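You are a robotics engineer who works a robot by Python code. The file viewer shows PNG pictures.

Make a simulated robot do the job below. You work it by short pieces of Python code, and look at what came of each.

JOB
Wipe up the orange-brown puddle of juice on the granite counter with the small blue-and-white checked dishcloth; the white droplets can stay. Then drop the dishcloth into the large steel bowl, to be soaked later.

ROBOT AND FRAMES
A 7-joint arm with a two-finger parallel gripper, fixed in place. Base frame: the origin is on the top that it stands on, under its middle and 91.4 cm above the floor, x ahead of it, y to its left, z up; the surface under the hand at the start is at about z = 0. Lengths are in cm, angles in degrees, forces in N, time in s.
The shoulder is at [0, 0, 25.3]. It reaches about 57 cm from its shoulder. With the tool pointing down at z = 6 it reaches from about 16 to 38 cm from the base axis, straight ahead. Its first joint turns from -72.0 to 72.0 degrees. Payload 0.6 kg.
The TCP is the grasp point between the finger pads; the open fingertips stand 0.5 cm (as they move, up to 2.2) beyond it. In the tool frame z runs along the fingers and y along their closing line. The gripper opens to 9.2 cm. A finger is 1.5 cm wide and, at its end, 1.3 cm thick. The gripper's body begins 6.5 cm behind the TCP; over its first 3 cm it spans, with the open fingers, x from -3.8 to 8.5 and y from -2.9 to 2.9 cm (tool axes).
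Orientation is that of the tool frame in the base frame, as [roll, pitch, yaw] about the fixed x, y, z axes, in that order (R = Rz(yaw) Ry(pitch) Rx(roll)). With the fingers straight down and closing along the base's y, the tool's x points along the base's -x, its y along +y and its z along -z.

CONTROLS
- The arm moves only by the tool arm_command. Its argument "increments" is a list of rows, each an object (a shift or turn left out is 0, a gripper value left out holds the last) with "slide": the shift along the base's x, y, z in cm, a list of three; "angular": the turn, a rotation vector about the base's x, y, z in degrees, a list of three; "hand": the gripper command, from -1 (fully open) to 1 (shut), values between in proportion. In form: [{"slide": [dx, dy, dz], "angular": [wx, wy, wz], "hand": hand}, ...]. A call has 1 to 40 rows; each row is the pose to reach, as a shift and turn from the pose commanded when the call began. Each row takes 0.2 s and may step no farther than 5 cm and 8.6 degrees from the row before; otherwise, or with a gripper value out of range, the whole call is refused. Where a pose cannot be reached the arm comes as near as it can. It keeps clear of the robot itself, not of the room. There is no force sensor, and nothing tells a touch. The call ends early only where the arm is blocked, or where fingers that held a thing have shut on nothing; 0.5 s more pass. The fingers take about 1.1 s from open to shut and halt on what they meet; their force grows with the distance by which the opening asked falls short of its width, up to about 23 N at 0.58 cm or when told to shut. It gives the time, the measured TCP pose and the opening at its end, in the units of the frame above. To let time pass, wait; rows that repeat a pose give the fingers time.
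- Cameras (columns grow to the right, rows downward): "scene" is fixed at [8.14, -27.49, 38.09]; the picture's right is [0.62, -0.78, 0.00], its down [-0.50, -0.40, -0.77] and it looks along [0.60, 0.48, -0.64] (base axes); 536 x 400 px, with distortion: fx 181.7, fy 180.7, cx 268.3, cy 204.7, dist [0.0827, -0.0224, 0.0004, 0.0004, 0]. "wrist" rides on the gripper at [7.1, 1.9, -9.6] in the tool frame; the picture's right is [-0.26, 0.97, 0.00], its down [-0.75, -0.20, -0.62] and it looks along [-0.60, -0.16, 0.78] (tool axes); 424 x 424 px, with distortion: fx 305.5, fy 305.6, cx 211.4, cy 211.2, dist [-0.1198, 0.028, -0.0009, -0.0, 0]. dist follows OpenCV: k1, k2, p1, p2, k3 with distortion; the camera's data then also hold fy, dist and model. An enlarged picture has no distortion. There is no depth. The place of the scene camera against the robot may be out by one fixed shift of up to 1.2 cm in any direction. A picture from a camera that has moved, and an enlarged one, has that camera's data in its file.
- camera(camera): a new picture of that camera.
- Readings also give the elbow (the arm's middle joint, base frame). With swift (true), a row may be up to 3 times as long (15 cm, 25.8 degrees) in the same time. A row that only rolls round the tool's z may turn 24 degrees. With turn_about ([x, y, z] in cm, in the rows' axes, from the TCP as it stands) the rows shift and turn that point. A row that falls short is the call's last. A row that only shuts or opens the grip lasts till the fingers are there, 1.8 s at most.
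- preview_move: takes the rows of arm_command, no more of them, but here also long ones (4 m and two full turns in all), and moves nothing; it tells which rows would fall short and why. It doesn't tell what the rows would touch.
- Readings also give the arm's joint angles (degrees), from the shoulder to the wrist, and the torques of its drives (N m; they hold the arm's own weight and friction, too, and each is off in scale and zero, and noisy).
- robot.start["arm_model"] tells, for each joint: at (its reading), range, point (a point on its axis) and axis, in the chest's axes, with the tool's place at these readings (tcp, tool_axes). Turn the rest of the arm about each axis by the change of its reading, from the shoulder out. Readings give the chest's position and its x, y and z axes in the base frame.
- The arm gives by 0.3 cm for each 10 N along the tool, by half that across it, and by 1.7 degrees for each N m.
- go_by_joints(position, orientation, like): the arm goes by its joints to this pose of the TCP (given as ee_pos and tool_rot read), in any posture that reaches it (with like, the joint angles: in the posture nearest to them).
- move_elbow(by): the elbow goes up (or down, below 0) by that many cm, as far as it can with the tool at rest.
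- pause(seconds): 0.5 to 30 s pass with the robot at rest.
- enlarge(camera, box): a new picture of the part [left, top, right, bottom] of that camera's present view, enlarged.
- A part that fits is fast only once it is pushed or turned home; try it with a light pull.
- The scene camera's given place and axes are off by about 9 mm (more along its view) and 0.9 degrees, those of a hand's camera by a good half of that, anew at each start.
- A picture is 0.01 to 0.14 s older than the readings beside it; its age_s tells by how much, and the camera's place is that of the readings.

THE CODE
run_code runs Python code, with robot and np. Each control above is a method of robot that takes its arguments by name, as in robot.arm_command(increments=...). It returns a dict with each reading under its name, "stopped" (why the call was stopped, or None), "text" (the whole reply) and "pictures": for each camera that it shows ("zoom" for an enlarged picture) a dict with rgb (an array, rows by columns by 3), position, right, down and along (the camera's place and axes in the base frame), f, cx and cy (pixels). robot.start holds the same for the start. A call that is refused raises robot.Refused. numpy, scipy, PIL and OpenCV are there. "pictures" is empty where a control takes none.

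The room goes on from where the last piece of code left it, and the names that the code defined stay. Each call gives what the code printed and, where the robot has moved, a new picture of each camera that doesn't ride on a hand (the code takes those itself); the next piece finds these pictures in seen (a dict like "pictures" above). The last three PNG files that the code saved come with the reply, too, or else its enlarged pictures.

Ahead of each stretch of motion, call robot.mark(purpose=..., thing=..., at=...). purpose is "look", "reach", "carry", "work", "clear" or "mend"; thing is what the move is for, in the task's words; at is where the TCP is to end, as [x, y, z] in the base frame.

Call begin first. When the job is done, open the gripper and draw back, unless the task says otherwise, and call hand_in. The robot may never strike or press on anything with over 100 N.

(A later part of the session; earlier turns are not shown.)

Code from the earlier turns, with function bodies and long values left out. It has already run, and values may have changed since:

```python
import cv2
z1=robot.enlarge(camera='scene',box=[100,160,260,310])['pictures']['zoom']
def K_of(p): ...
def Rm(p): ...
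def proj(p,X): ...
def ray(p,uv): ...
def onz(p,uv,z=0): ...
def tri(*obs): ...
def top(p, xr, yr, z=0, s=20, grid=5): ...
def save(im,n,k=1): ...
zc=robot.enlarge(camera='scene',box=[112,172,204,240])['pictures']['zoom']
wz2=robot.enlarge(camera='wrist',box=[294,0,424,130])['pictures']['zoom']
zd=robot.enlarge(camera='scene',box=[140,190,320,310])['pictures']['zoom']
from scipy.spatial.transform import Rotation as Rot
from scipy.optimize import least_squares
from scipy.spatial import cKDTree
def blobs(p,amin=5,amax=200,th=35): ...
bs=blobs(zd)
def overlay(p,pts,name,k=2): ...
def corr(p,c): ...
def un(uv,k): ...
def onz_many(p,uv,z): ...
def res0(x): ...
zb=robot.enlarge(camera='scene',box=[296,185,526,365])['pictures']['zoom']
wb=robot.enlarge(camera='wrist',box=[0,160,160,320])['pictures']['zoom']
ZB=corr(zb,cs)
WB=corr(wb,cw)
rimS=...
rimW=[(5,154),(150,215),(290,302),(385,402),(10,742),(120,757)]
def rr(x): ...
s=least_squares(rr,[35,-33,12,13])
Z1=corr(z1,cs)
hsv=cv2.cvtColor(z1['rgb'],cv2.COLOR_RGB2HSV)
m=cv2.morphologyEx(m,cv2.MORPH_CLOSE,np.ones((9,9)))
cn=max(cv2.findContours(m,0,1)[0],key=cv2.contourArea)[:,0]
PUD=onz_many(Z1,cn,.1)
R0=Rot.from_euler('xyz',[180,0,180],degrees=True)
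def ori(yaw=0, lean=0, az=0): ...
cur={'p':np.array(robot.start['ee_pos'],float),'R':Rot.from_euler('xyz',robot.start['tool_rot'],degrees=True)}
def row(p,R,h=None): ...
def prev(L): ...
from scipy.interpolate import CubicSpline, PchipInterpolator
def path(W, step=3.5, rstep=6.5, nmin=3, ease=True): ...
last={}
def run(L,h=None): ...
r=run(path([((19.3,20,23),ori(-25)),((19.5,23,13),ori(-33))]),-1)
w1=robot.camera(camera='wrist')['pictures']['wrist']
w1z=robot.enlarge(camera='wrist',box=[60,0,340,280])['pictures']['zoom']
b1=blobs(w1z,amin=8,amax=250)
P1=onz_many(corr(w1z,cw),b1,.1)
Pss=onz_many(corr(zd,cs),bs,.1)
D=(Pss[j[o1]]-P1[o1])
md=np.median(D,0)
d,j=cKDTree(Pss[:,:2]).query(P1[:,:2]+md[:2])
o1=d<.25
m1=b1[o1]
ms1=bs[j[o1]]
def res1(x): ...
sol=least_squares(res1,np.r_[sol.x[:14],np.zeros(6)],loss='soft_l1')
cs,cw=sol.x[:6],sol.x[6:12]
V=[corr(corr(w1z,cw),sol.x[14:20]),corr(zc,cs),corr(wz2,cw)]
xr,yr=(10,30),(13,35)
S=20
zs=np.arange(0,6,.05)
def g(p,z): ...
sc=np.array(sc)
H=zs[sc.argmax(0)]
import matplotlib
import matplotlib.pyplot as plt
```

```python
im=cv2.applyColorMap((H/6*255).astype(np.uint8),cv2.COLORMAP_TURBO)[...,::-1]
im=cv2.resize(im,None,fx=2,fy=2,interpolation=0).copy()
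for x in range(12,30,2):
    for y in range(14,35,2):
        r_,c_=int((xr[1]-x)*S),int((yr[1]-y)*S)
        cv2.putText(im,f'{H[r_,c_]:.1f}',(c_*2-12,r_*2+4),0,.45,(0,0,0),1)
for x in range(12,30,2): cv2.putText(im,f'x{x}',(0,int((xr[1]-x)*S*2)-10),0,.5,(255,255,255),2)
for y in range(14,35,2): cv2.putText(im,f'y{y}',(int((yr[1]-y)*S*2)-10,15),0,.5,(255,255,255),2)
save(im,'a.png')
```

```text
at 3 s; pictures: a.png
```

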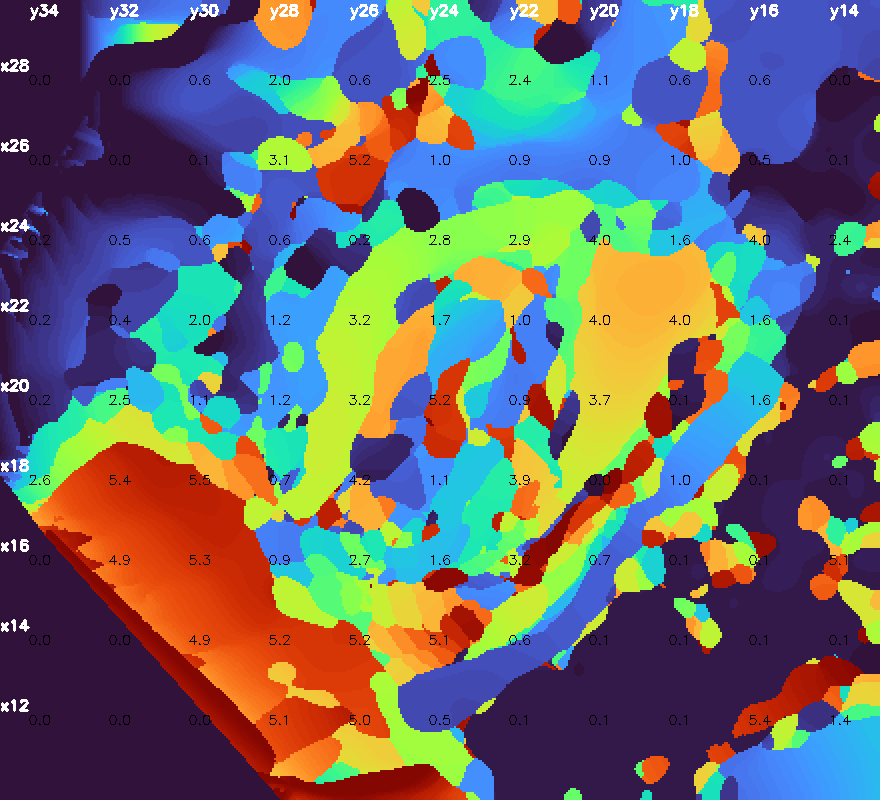

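```python
G=np.array([20.8,25.3,3.0])
robot.mark(purpose='reach',thing='blue-and-white checked dishcloth',at=G.tolist())
L=path([((20.7,25.1,7.5),ori(-33)),(G,ori(-33))],step=2.2)
r=run(L+[L[-1]],list(np.interp(np.arange(len(L)),[0,2],[-.8,-.45]))+[1])
w2=robot.camera(camera='wrist')['pictures']['wrist']
save(w2['rgb'],'a.png',2)
z=robot.enlarge(camera='scene',box=[100,150,220,240])['pictures']['zoom']; save(z['rgb'],'b.png',2)
```

```text
time_s: 9.8
ee_pos: [20.65, 25.19, 2.98]
tool_rot: [180.0, 0.0, 147.0]
finger_gap: 0.26
joint angles: [-51.1, 58.9, -0.7, 75.4, -0.7, 45.7, 84.1]
joint torques: [-0.15, -4.49, -0.17, -1.58, -0.02, -0.07, -0.02]
elbow: [10.96, 13.86, 33.25]
joints allow a turn about the tool's z of: [140.0, -310.0]
chest position: [-0.02, 0.03, 25.25]
chest axes: [[1.0, 0.0, 0.0], [0.0, 1.0, 0.0], [0.0, 0.0, 1.0]]
cmd [20.8 25.3  3. ]
at 10 s; pictures: scene, a.png, b.png
```

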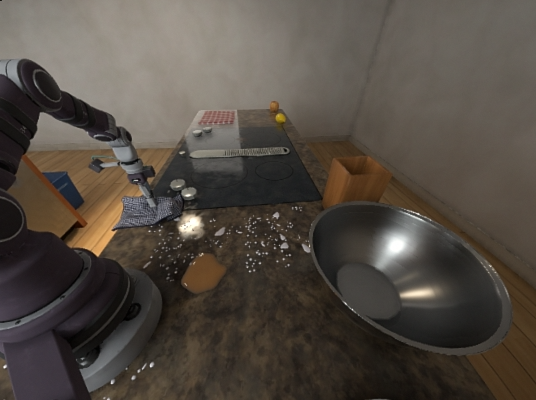

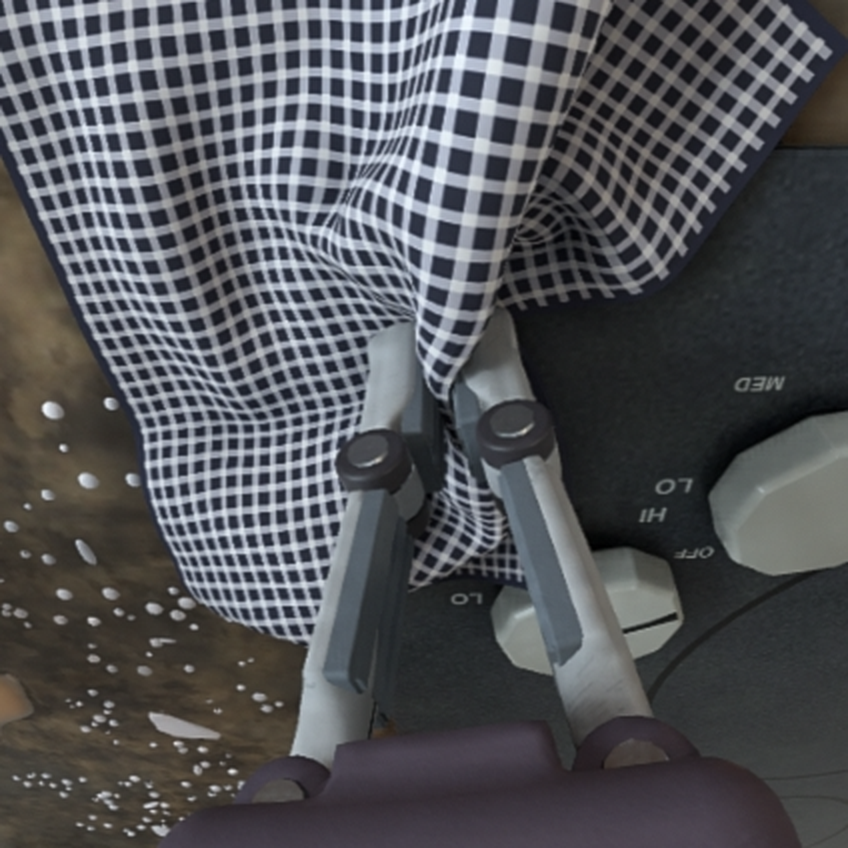

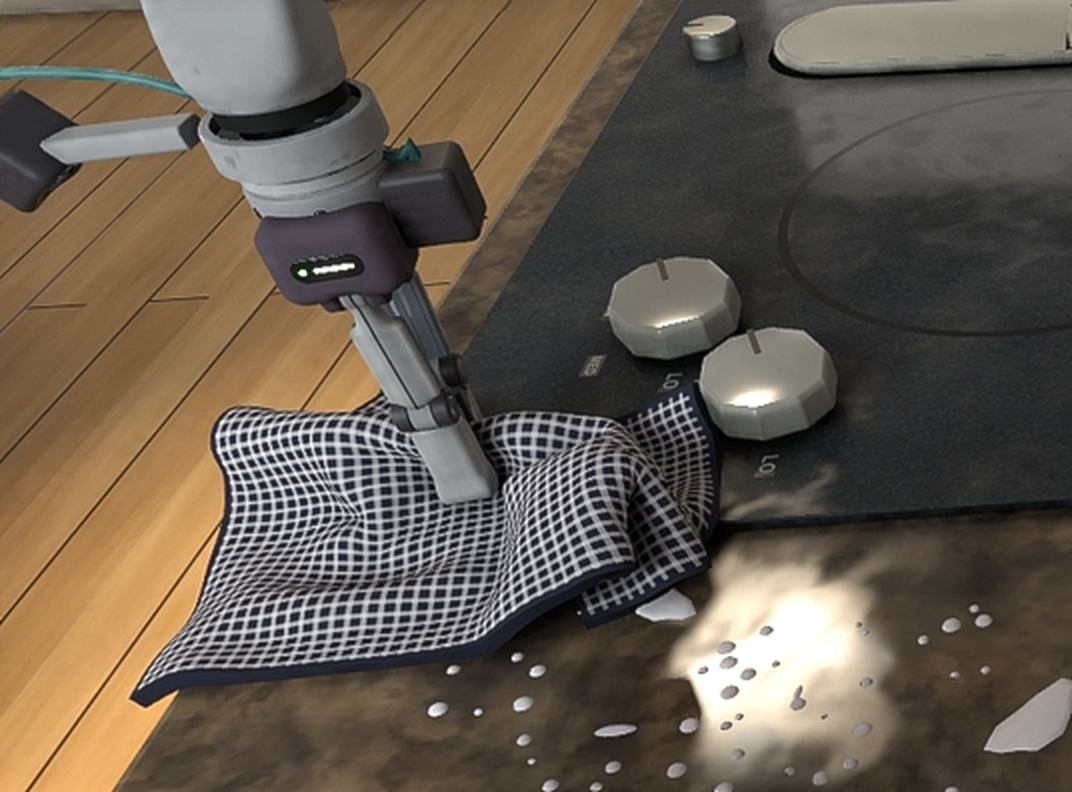

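```python
robot.mark(purpose='carry',thing='blue-and-white checked dishcloth',at=[22,12,22])
r=run(path([((20.2,24.8,12),ori(-33)),((20.3,22.5,19.5),ori(-33)),((22,12,22),ori(-33))],step=2.8),1)
def look(box,names=('a.png','b.png')):
    w=robot.camera(camera='wrist')['pictures']['wrist']; save(w['rgb'],names[0],2)
    z=robot.enlarge(camera='scene',box=box)['pictures']['zoom']; save(z['rgb'],names[1],2)
    return corr(w,cw),corr(z,cs)
w3,z3=look([80,80,280,230])
```

```text
time_s: 12.8
ee_pos: [21.94, 11.94, 21.83]
tool_rot: [179.9, 0.0, 147.0]
finger_gap: 0.26
joint angles: [-35.4, 12.0, -9.3, 94.7, -6.5, 73.2, 65.5]
joint torques: [-0.46, -2.8, -0.57, -2.33, 0.07, 0.06, -0.06]
elbow: [5.17, 3.24, 43.41]
joints allow a turn about the tool's z of: [160.0, -280.0]
chest position: [-0.02, 0.03, 25.25]
chest axes: [[1.0, 0.0, 0.0], [0.0, 1.0, 0.0], [0.0, 0.0, 1.0]]
cmd [22. 12. 22.]
at 13 s; pictures: scene, a.png, b.png
```

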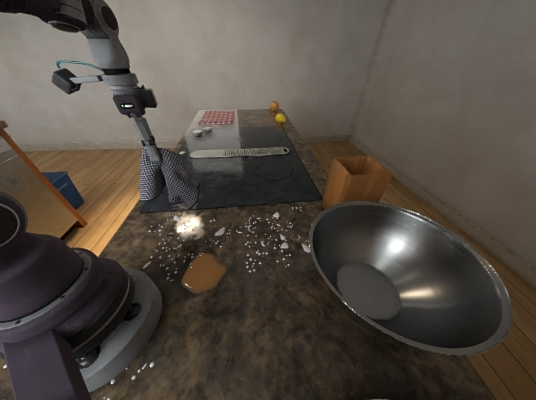

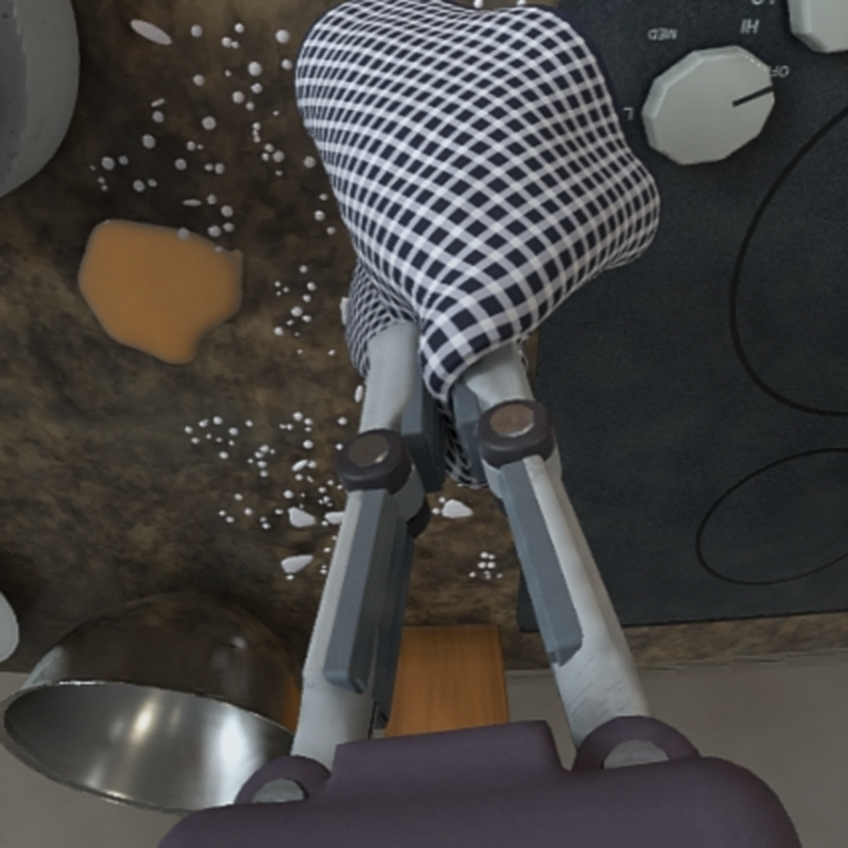

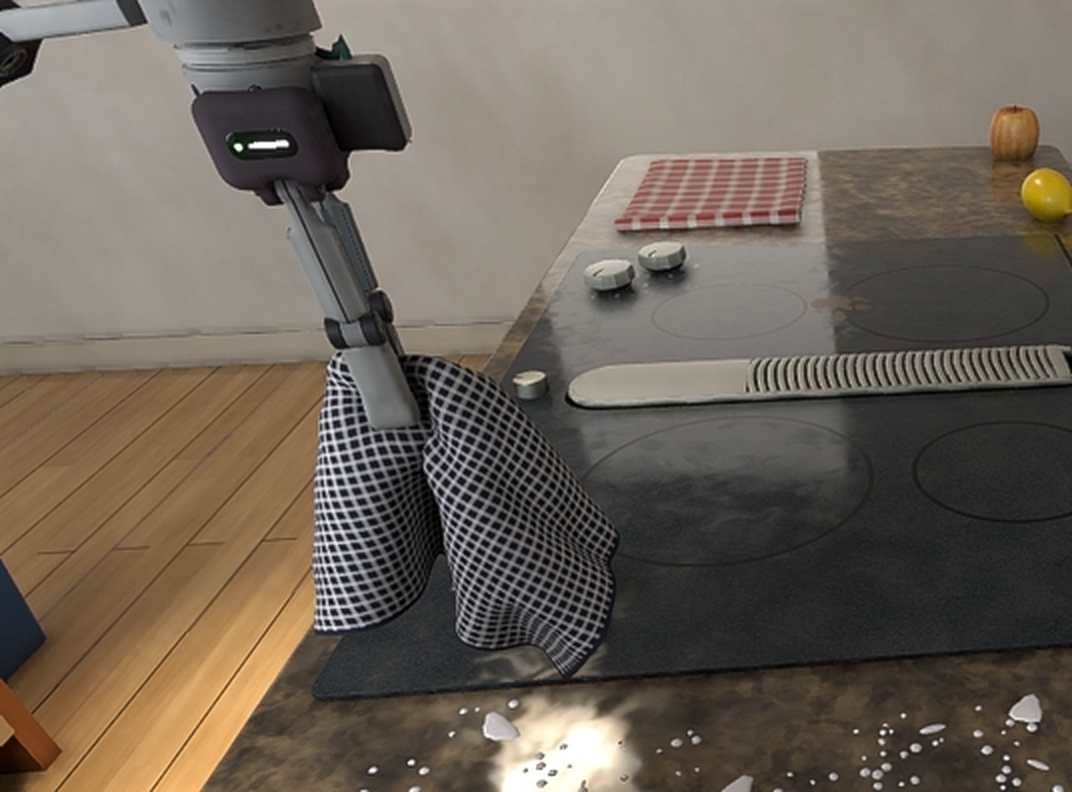

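```python
C=np.array([16,-4.7])
for yw,ln in [(-100,8),(-80,8),(-60,8),(-100,12)]:
    Rw=ori(yw,ln,164)
    print(yw,ln)
    r=robot.preview_move(increments=[row(p,R) for p,R in [((18,0,19),ori(yw*.8,ln/2,164)),((14,-4.2,13),Rw),((16,-4.7,2.6),Rw)]+[((*(C+3.8*np.array([np.cos(a),np.sin(a)])),2.6),Rw) for a in np.radians(np.arange(0,360,30))]])
    print(r['text'])
```

```text
-100 8
every row is in reach
-80 8
every row is in reach
-60 8
every row is in reach
-100 12
every row is in reach
at 15 s; pictures: scene
```

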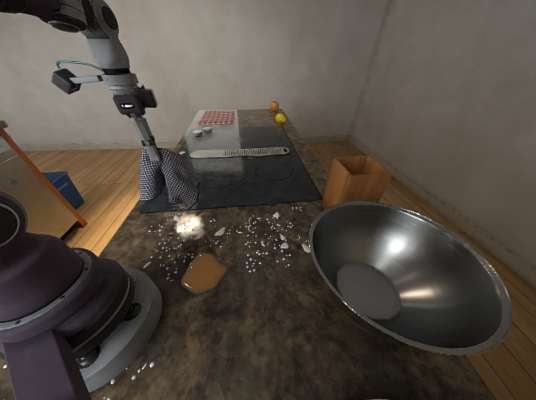

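```python
Rw=ori(-95,8,164)
robot.mark(purpose='carry',thing='dishcloth onto the puddle of juice',at=[16.5,-4.8,3.4])
L=path([((18,-0.5,19),ori(-75,5,164)),((15,-4.3,13),Rw),((16.5,-4.8,3.4),Rw)],step=2.4,rstep=7)
print(robot.preview_move(increments=[row(p,R) for p,R in L])['text'])
r=run(L,1)
w4,z4=look([130,200,290,320])
```

```text
every row is in reach
time_s: 18.7
ee_pos: [16.52, -4.9, 3.48]
tool_rot: [-172.1, -1.5, 84.7]
finger_gap: 0.26
joint angles: [-7.4, 39.6, -31.1, 130.1, -20.3, 21.7, 82.7]
joint torques: [0.35, -2.63, -0.63, -0.98, -0.1, -0.04, 0.02]
elbow: [13.6, 0.61, 38.77]
joints allow a turn about the tool's z of: [90.0, -260.0]
chest position: [-0.02, 0.03, 25.25]
chest axes: [[1.0, 0.0, 0.0], [0.0, 1.0, 0.0], [0.0, 0.0, 1.0]]
cmd [16.5 -4.8  3.4]
at 19 s; pictures: scene, a.png, b.png
```

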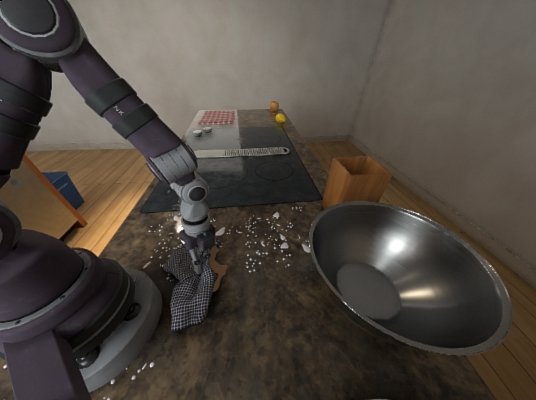

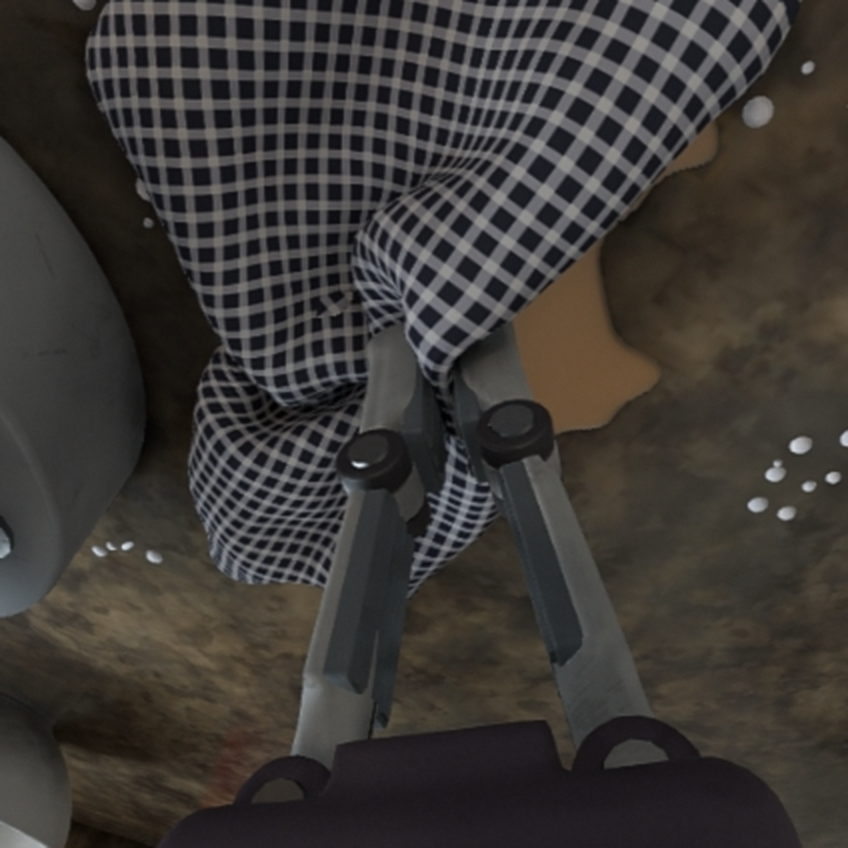

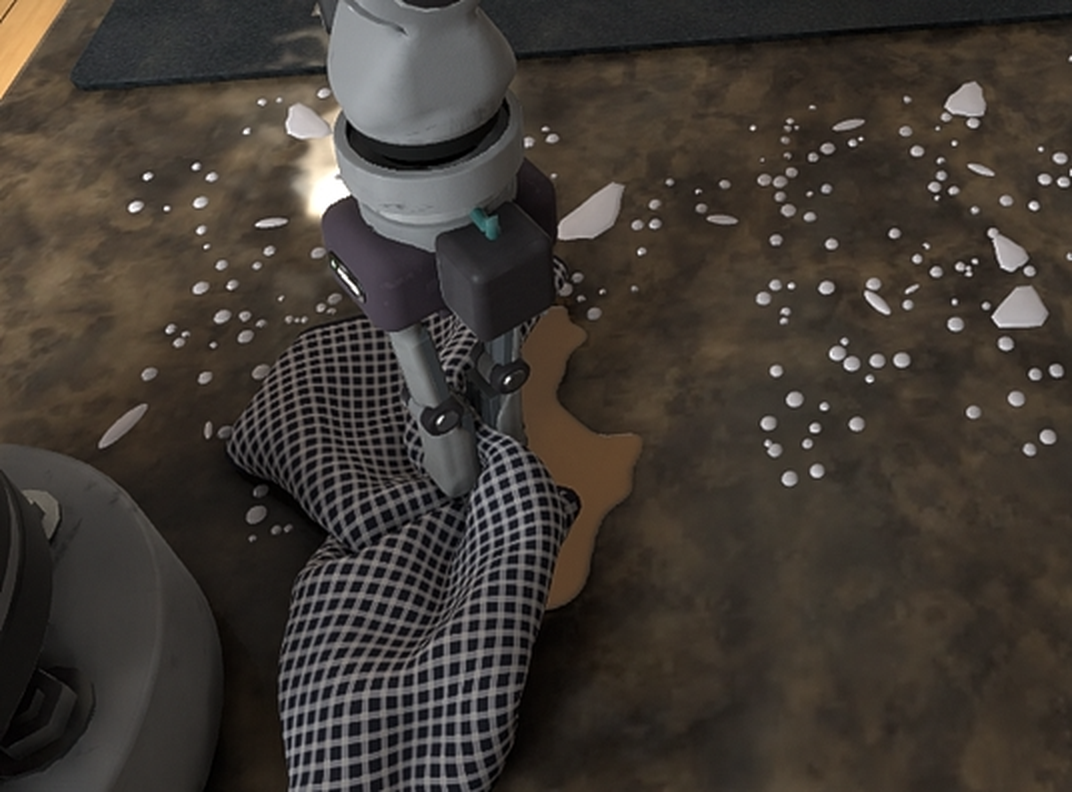

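```python
robot.mark(purpose='work',thing='wipe the puddle of juice with the dishcloth',at=[22.5,-7.5,2.75])
zw=2.75
W=[(15.3,-1.5),(15.5,-8),(17.5,-1),(19,-8.5),(21,-1),(22.5,-7.5)]
L=path([((x,y,zw),Rw) for x,y in W],step=1.4)
print(len(L))
r=run(L,1)
w5,z5=look([130,200,290,320])
```

```text
31
time_s: 25.5
ee_pos: [22.51, -7.46, 2.55]
tool_rot: [-172.1, -1.5, 84.8]
finger_gap: 0.26
joint angles: [1.0, 50.4, -27.2, 104.5, -24.6, 34.5, 87.5]
joint torques: [0.39, -3.65, -1.41, -0.85, 0.11, -0.06, -0.06]
elbow: [15.89, -1.27, 35.91]
joints allow a turn about the tool's z of: [90.0, -280.0]
chest position: [-0.02, 0.03, 25.25]
chest axes: [[1.0, 0.0, 0.0], [0.0, 1.0, 0.0], [0.0, 0.0, 1.0]]
cmd [22.5  -7.5   2.75]
at 25 s; pictures: scene, a.png, b.png
```

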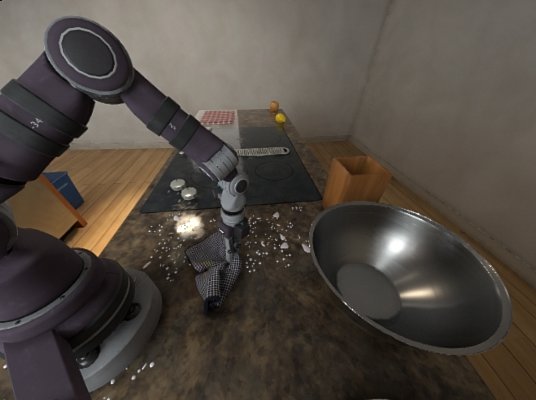

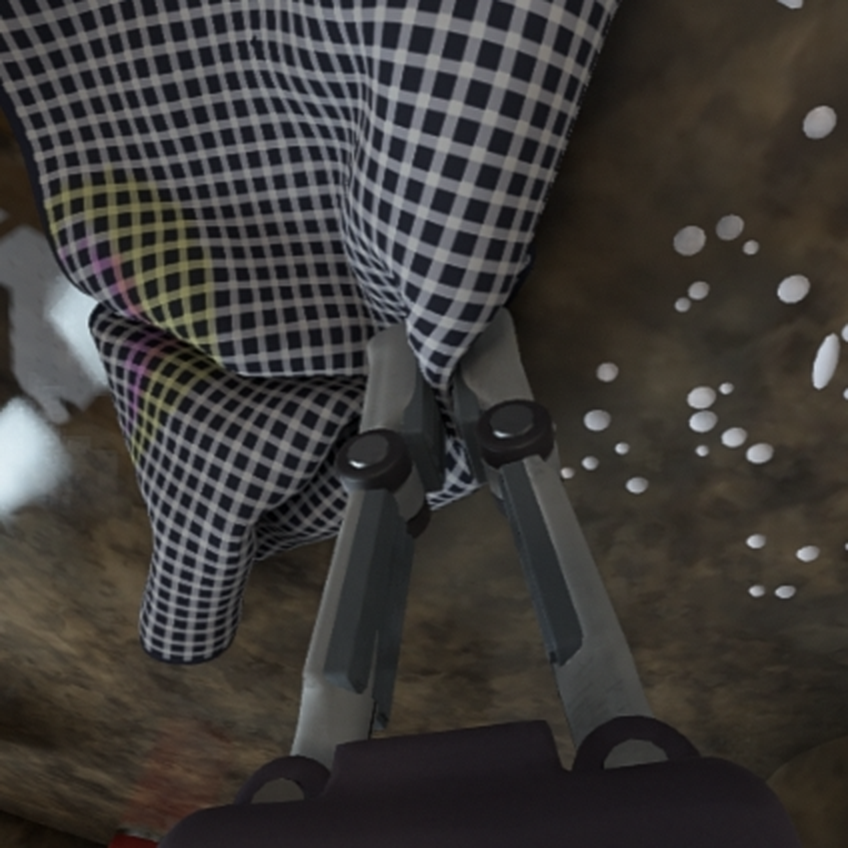

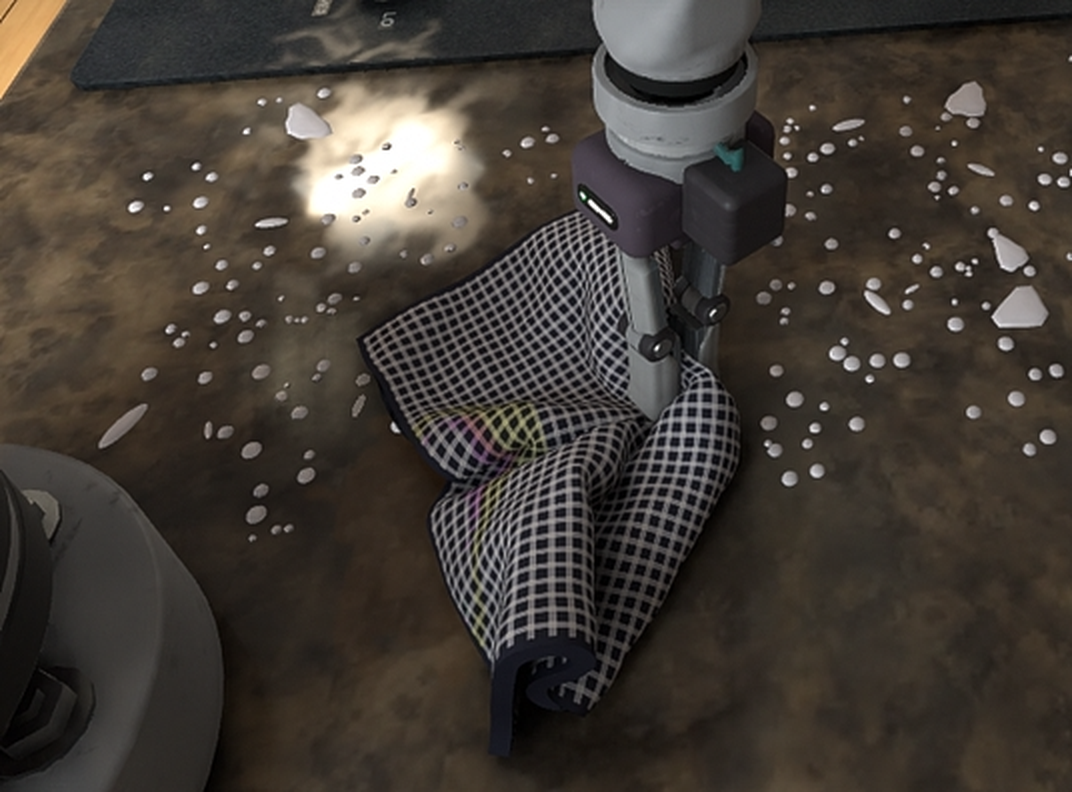

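```python
z6=corr(robot.enlarge(camera='scene',box=[155,245,245,320])['pictures']['zoom'],cs)
w6=corr(robot.enlarge(camera='wrist',box=[0,40,220,280])['pictures']['zoom'],cw)
def gain(im,k): return np.clip(im.astype(np.float32)*k,0,255).astype(np.uint8)
save(gain(z6['rgb'],2),'a.png',2); save(gain(w6['rgb'],1.5),'b.png',2)
save(gain(np.hstack([top(corr(zd,cs),(5,30),(-18,8),0,20),top(z5,(5,30),(-18,8),0,20)]),2),'c.png')
```

```text
at 25 s; pictures: a.png, b.png, c.png
```

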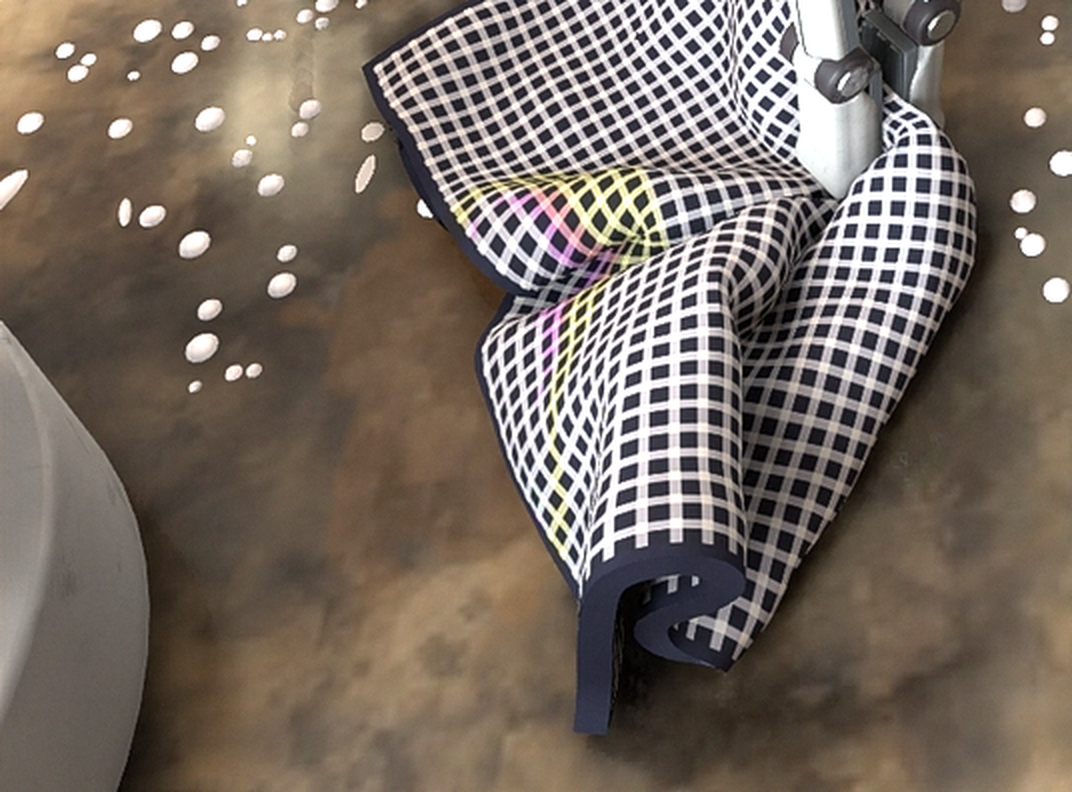

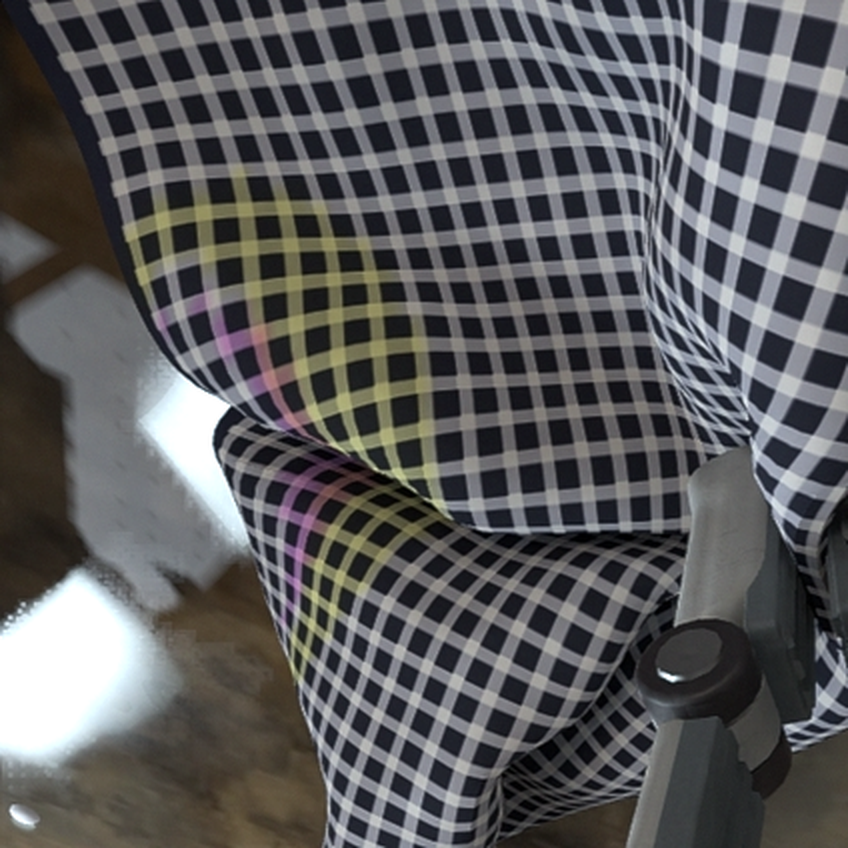

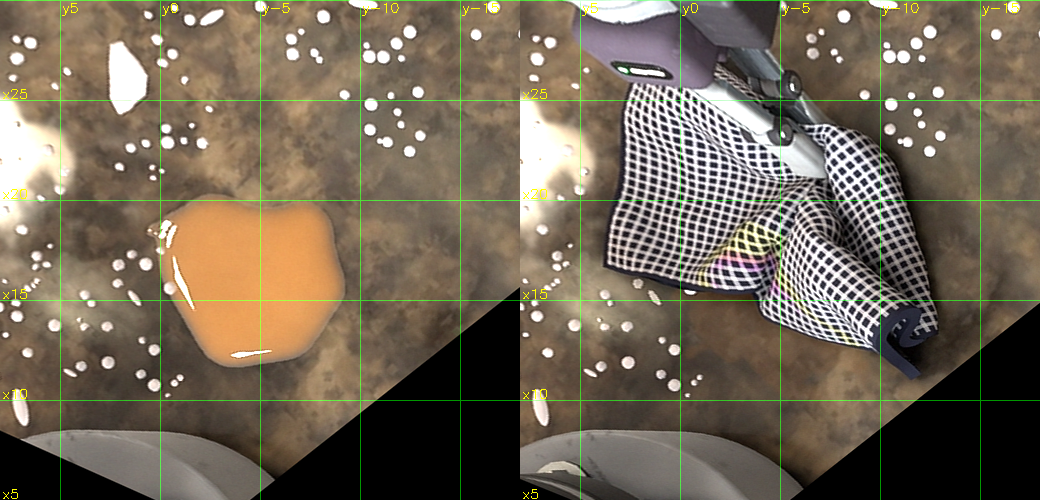

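```python
zw=2.5
W=[(21.5,-1),(19.5,-8.5),(17.5,-1),(15.8,-8.5),(14.3,-1),(12.6,-7.5)]
L=path([((x,y,zw),Rw) for x,y in W],step=1.4)
print(len(L),robot.preview_move(increments=[row(p,R) for p,R in L])['text'])
robot.mark(purpose='work',thing='wipe the puddle of juice with the dishcloth',at=[12.6,-7.5,zw])
r=run(L,1)
w7,z7=look([130,200,290,320])
save(gain(np.hstack([top(corr(zd,cs),(5,30),(-18,8),0,20),top(z7,(5,30),(-18,8),0,20)]),2),'c.png')
```

```text
34 every row is in reach
time_s: 32.8
ee_pos: [12.58, -7.43, 2.48]
tool_rot: [-172.1, -1.6, 84.7]
finger_gap: 0.26
joint angles: [0.2, 41.4, -35.7, 138.3, -21.6, 13.7, 68.8]
joint torques: [0.58, -1.66, -1.48, -0.77, 0.46, -0.06, -0.05]
elbow: [13.88, -1.44, 38.37]
joints allow a turn about the tool's z of: [100.0, -240.0]
chest position: [-0.02, 0.03, 25.25]
chest axes: [[1.0, 0.0, 0.0], [0.0, 1.0, 0.0], [0.0, 0.0, 1.0]]
cmd [12.6 -7.5  2.5]
at 33 s; pictures: scene, a.png, b.png, c.png
```

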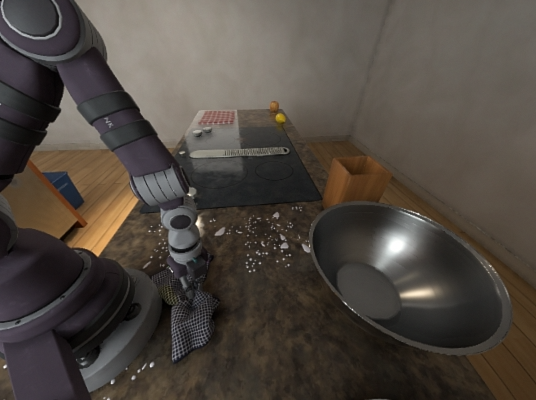

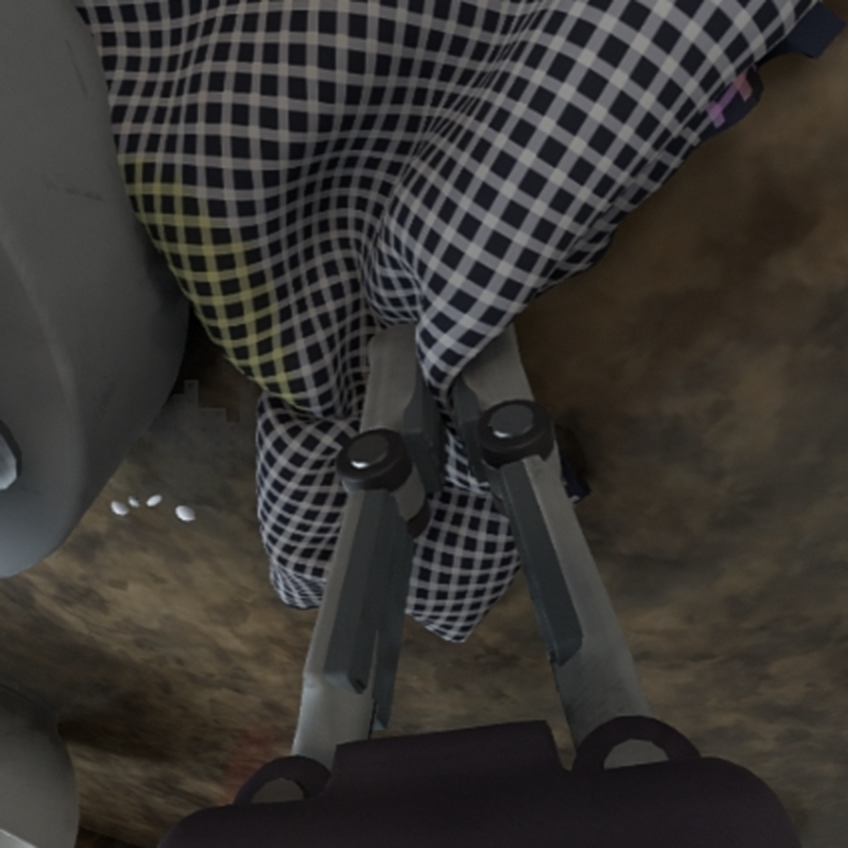

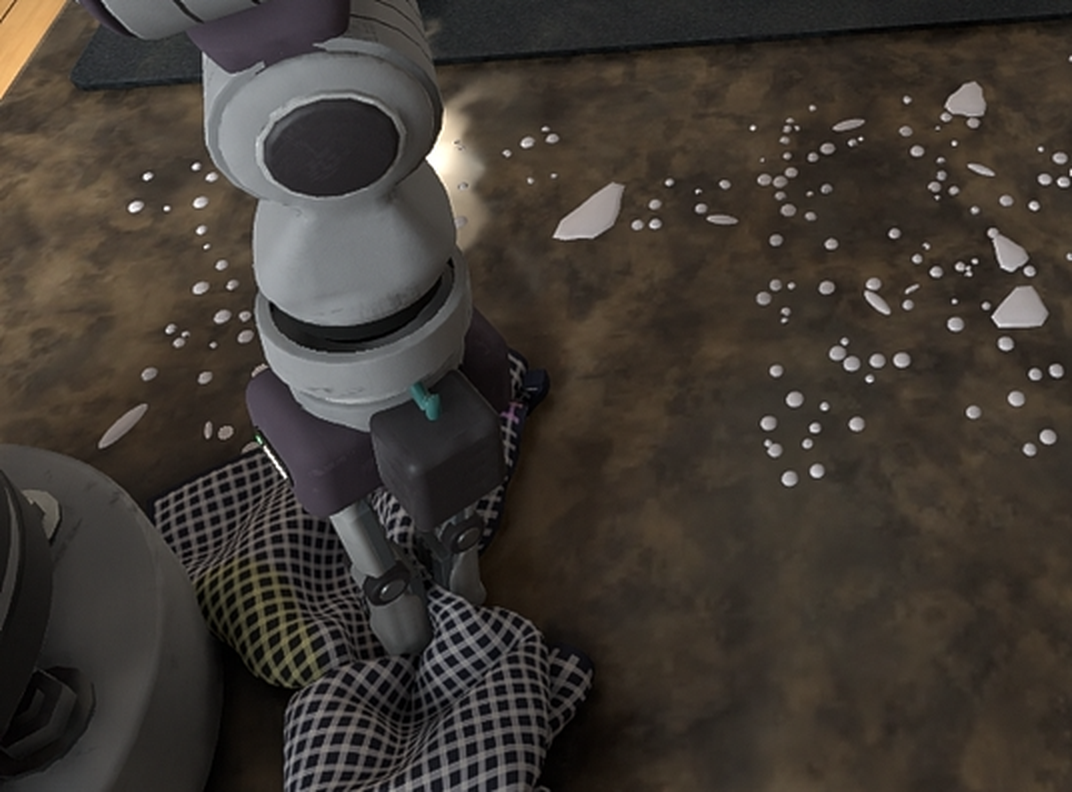

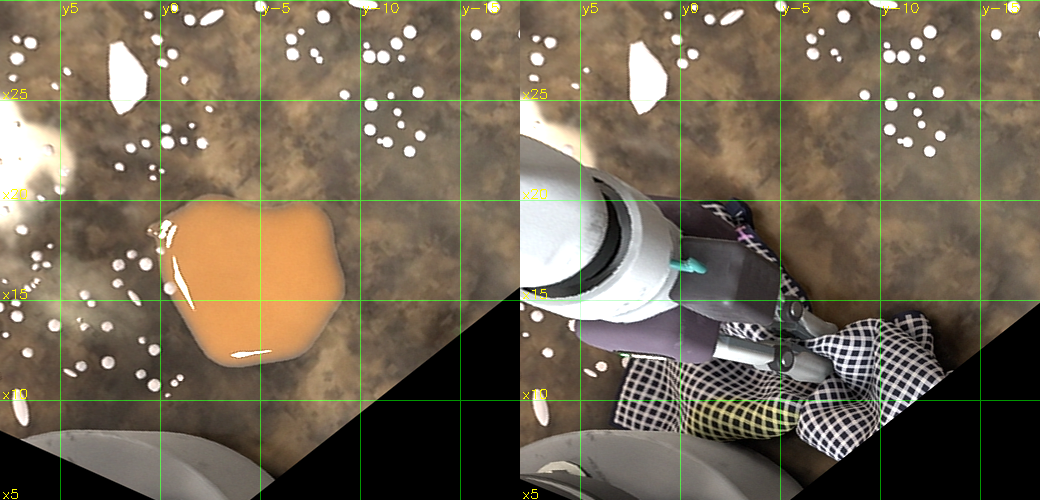

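```python
def avgzoom(box,n=4,cam='scene'):
    ps=[robot.enlarge(camera=cam,box=box)['pictures']['zoom'] for _ in range(n)]
    p=dict(ps[0]); p['rgb']=np.mean([q['rgb'] for q in ps],0).astype(np.float32); return corr(p,cs if cam=='scene' else cw)
def chroma(p,xr=(5,32),yr=(-20,10),s=16):
    q=dict(p); q['rgb']=p['rgb'].astype(np.float32)
    t=cv2.GaussianBlur(top(q,xr,yr,0,s,0),(0,0),3); t=np.maximum(t,0)+1
    return np.log(t[...,0]/t[...,1]),t
def cm(a,lo,hi): return cv2.applyColorMap(np.clip((a-lo)/(hi-lo)*255,0,255).astype(np.uint8),cv2.COLORMAP_TURBO)[...,::-1].copy()
def deco(im,xr=(5,32),yr=(-20,10),s=16):
    cv2.polylines(im,[np.int32(np.c_[(yr[1]-PUD[:,1])*s,(xr[1]-PUD[:,0])*s])],True,(255,255,255),1)
    for x in range(5,32,5): cv2.putText(im,f'-x{x}',(0,int((xr[1]-x)*s)+4),0,.4,(255,255,255),1)
    for y in range(-15,10,5): cv2.putText(im,f'|y{y}',(int((yr[1]-y)*s),10),0,.4,(255,255,255),1)
    return im
c0,t0=chroma(corr(zd,cs))
def compare(name='a.png'):
    p=avgzoom([140,190,320,310]); c1,t1=chroma(p)
    im=np.vstack([np.hstack([deco(cm(c0,0,.5)),deco(cm(c1,0,.5))]),np.hstack([deco(cm(c1-c0,-.15,.15)),deco(gain(t1,2.2))])])
    save(im,name); return c1,t1
c1,t1=compare()
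```

```text
at 33 s; pictures: a.png
```

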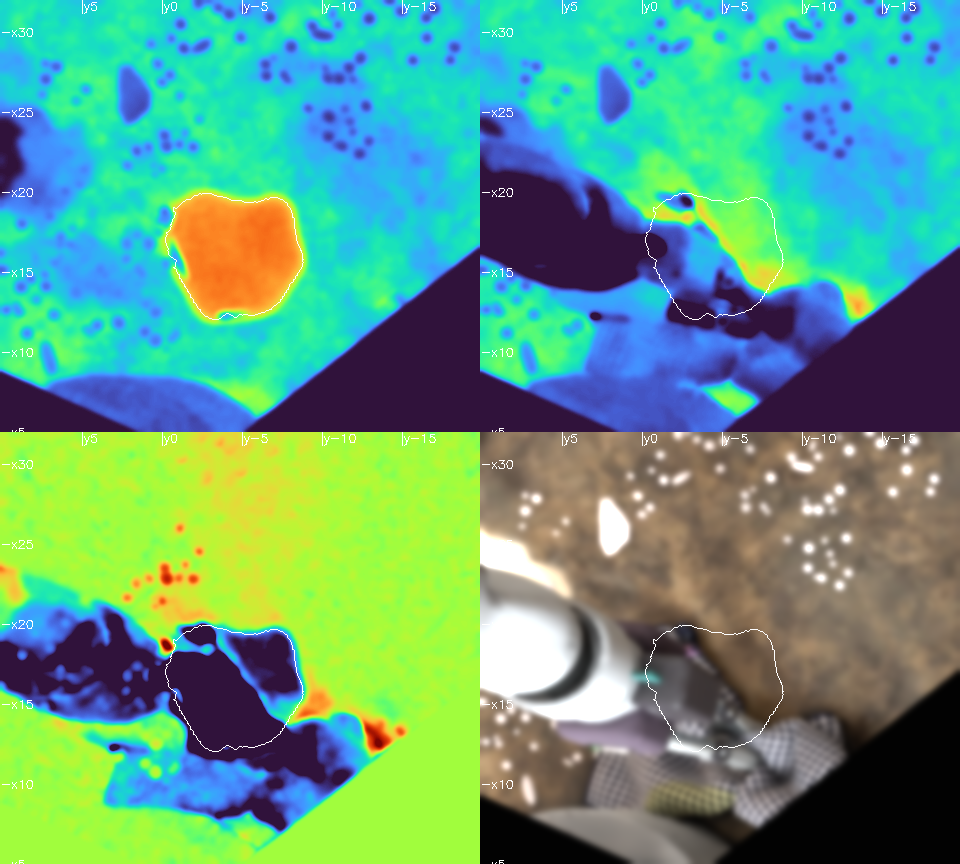

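```python
W=[(12.9,-1.2),(13.8,-7.5),(15.3,-1.2),(17.5,-7),(20,-2.5)]
L=path([((x,y,zw),Rw) for x,y in W]+[((23,-4,2.7),Rw)],step=1.4)
print(len(L),robot.preview_move(increments=[row(p,R) for p,R in L])['text'])
robot.mark(purpose='work',thing='wipe the puddle of juice with the dishcloth',at=[23,-4,2.7])
r=run(L,1)
robot.mark(purpose='carry',thing='dishcloth toward the large steel bowl',at=[26.5,-5,20])
r=run(path([((26.5,-5,20),ori(-85))],step=2.8),1)
w8,z8=look([130,200,290,320])
c2,t2=compare('c.png')
```

```text
27 every row is in reach
time_s: 39.0
ee_pos: [22.88, -4.07, 2.65]
tool_rot: [-172.0, -1.4, 84.7]
finger_gap: 0.26
joint angles: [-5.3, 49.1, -25.0, 106.4, -23.1, 33.6, 94.0]
joint torques: [0.11, -3.69, -1.11, -1.41, 0.01, 0.03, -0.06]
elbow: [15.66, 0.5, 36.01]
joints allow a turn about the tool's z of: [90.0, -280.0]
chest position: [-0.02, 0.03, 25.25]
chest axes: [[1.0, 0.0, 0.0], [0.0, 1.0, 0.0], [0.0, 0.0, 1.0]]
cmd [23.  -4.   2.7]
time_s: 41.2
ee_pos: [26.52, -5.01, 19.98]
tool_rot: [-180.0, 0.1, 95.0]
finger_gap: 0.26
joint angles: [-4.8, 20.8, -25.9, 89.4, -26.5, 69.7, 90.5]
joint torques: [0.32, -3.62, -0.31, -2.31, -0.08, 0.02, 0.02]
elbow: [8.48, -0.18, 42.27]
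joints allow a turn about the tool's z of: [140.0, -290.0]
chest position: [-0.02, 0.03, 25.25]
chest axes: [[1.0, 0.0, 0.0], [0.0, 1.0, 0.0], [0.0, 0.0, 1.0]]
cmd [26.5 -5.  20. ]
at 42 s; pictures: scene, a.png, b.png, c.png
```

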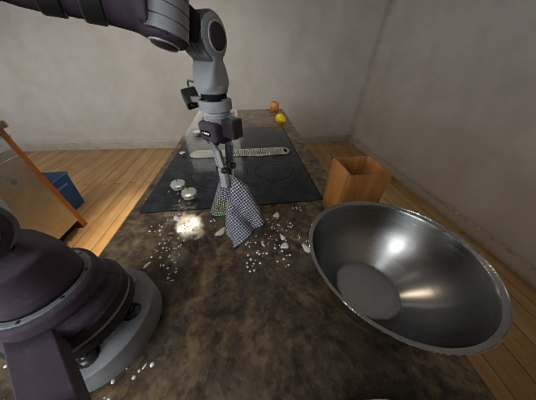

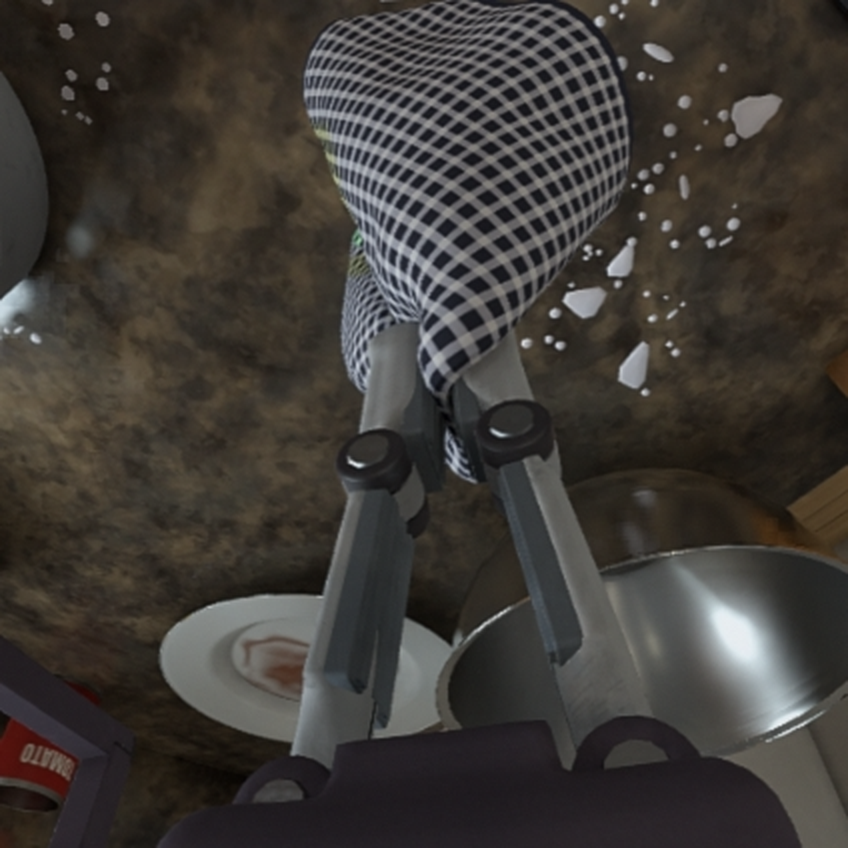

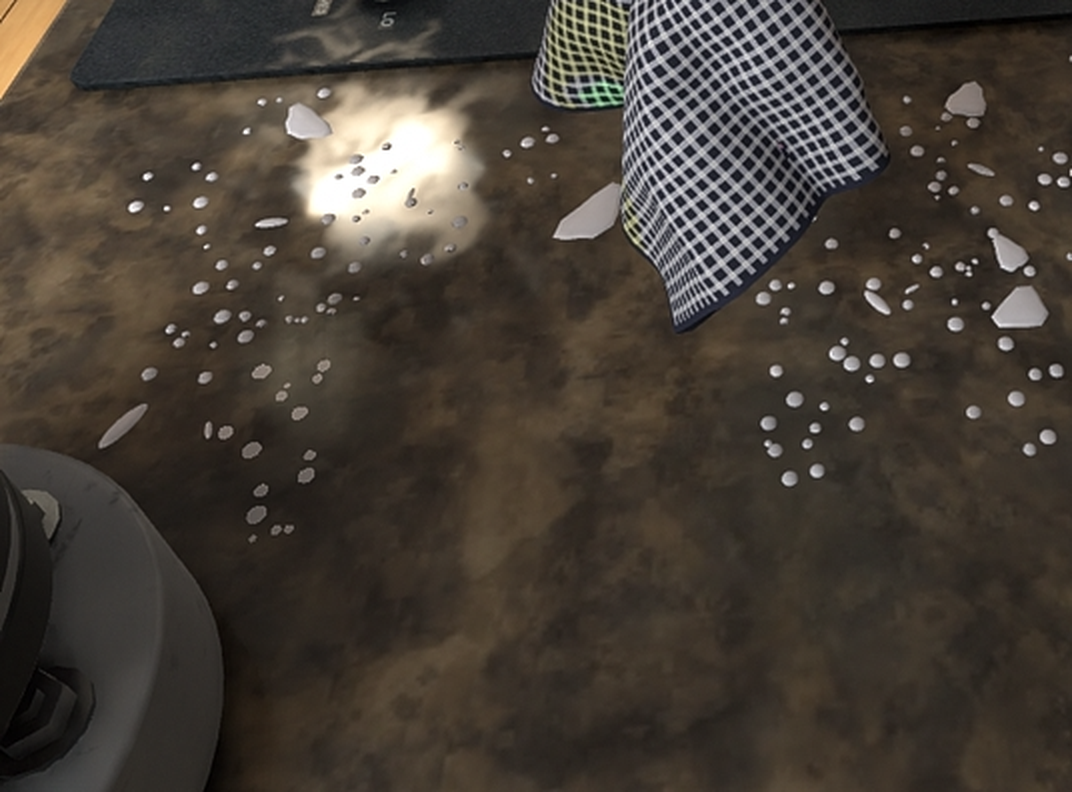

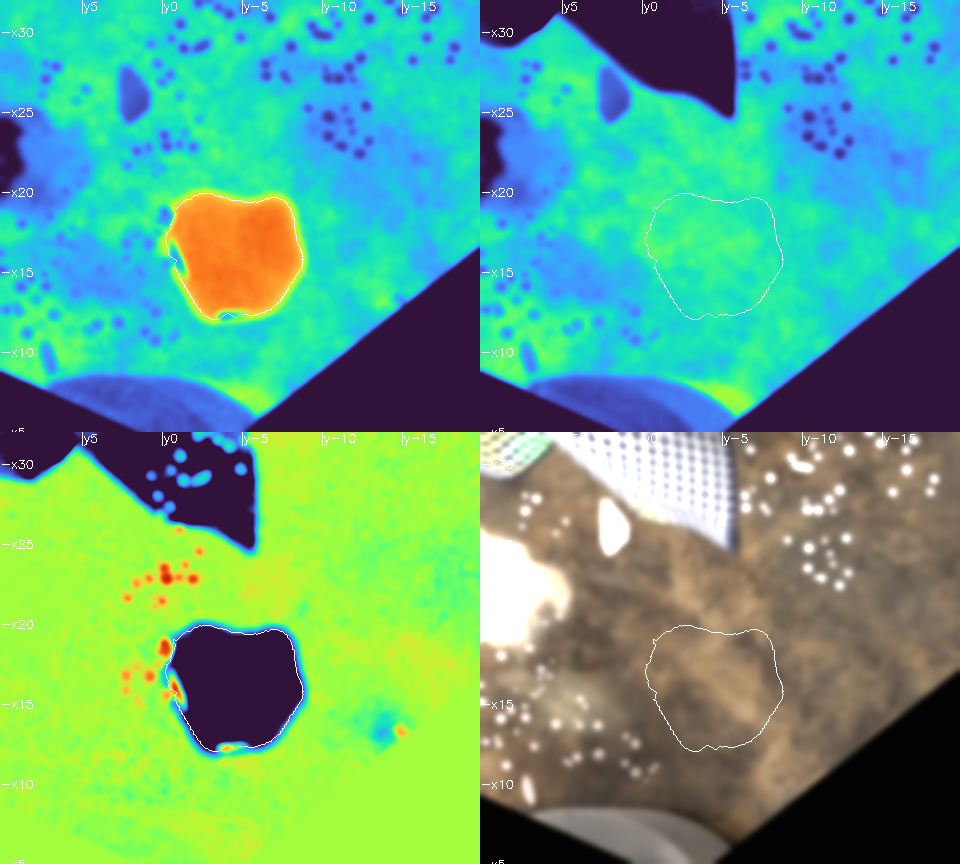

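```python
p=avgzoom([160,240,260,315],6); save(gain(p['rgb'],2.3),'a.png',2)
q=avgzoom([10,10,190,190],6,'wrist'); im=gain(q['rgb'],2.0)
im=cv2.resize(im,None,fx=2,fy=2,interpolation=cv2.INTER_CUBIC)
for u in proj(q,PUD[::12]): cv2.circle(im,(int(u[0]*2),int(u[1]*2)),1,(0,255,0),-1)
save(im,'b.png')
zz=corr(robot.enlarge(camera='scene',box=[150,110,330,260])['pictures']['zoom'],cs); save(zz['rgb'],'c.png',2)
B=np.array([34.7,-33.3]); azb=-44
for yw in (-85,-60,-44):
  for ln in (35,45):
    print(yw,ln,robot.preview_move(increments=[row(p_,R_) for p_,R_ in [((29,-13,29),ori(-80,ln*.4,azb)),((32.5,-27,29.5),ori(yw,ln*.9,azb)),((33.7,-32.2,26),ori(yw,ln,azb)),((33.7,-32.2,18),ori(yw,ln,azb))]])['text'])
```

```text
-85 35 would fall short: row 3 (row 3: the arm is stretched; short by 4.3 cm and 2.0 degrees; another posture of the arm reaches the last pose)
-85 45 every row is in reach
-60 35 would fall short: row 3 (row 3: the arm is stretched; short by 4.3 cm and 2.0 degrees; another posture of the arm reaches the last pose)
-60 45 every row is in reach
-44 35 would fall short: row 3 (row 3: the arm is stretched; short by 4.3 cm and 3.0 degrees; another posture of the arm reaches the last pose)
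-44 45 every row is in reach
at 45 s; pictures: scene, a.png, b.png, c.png
```

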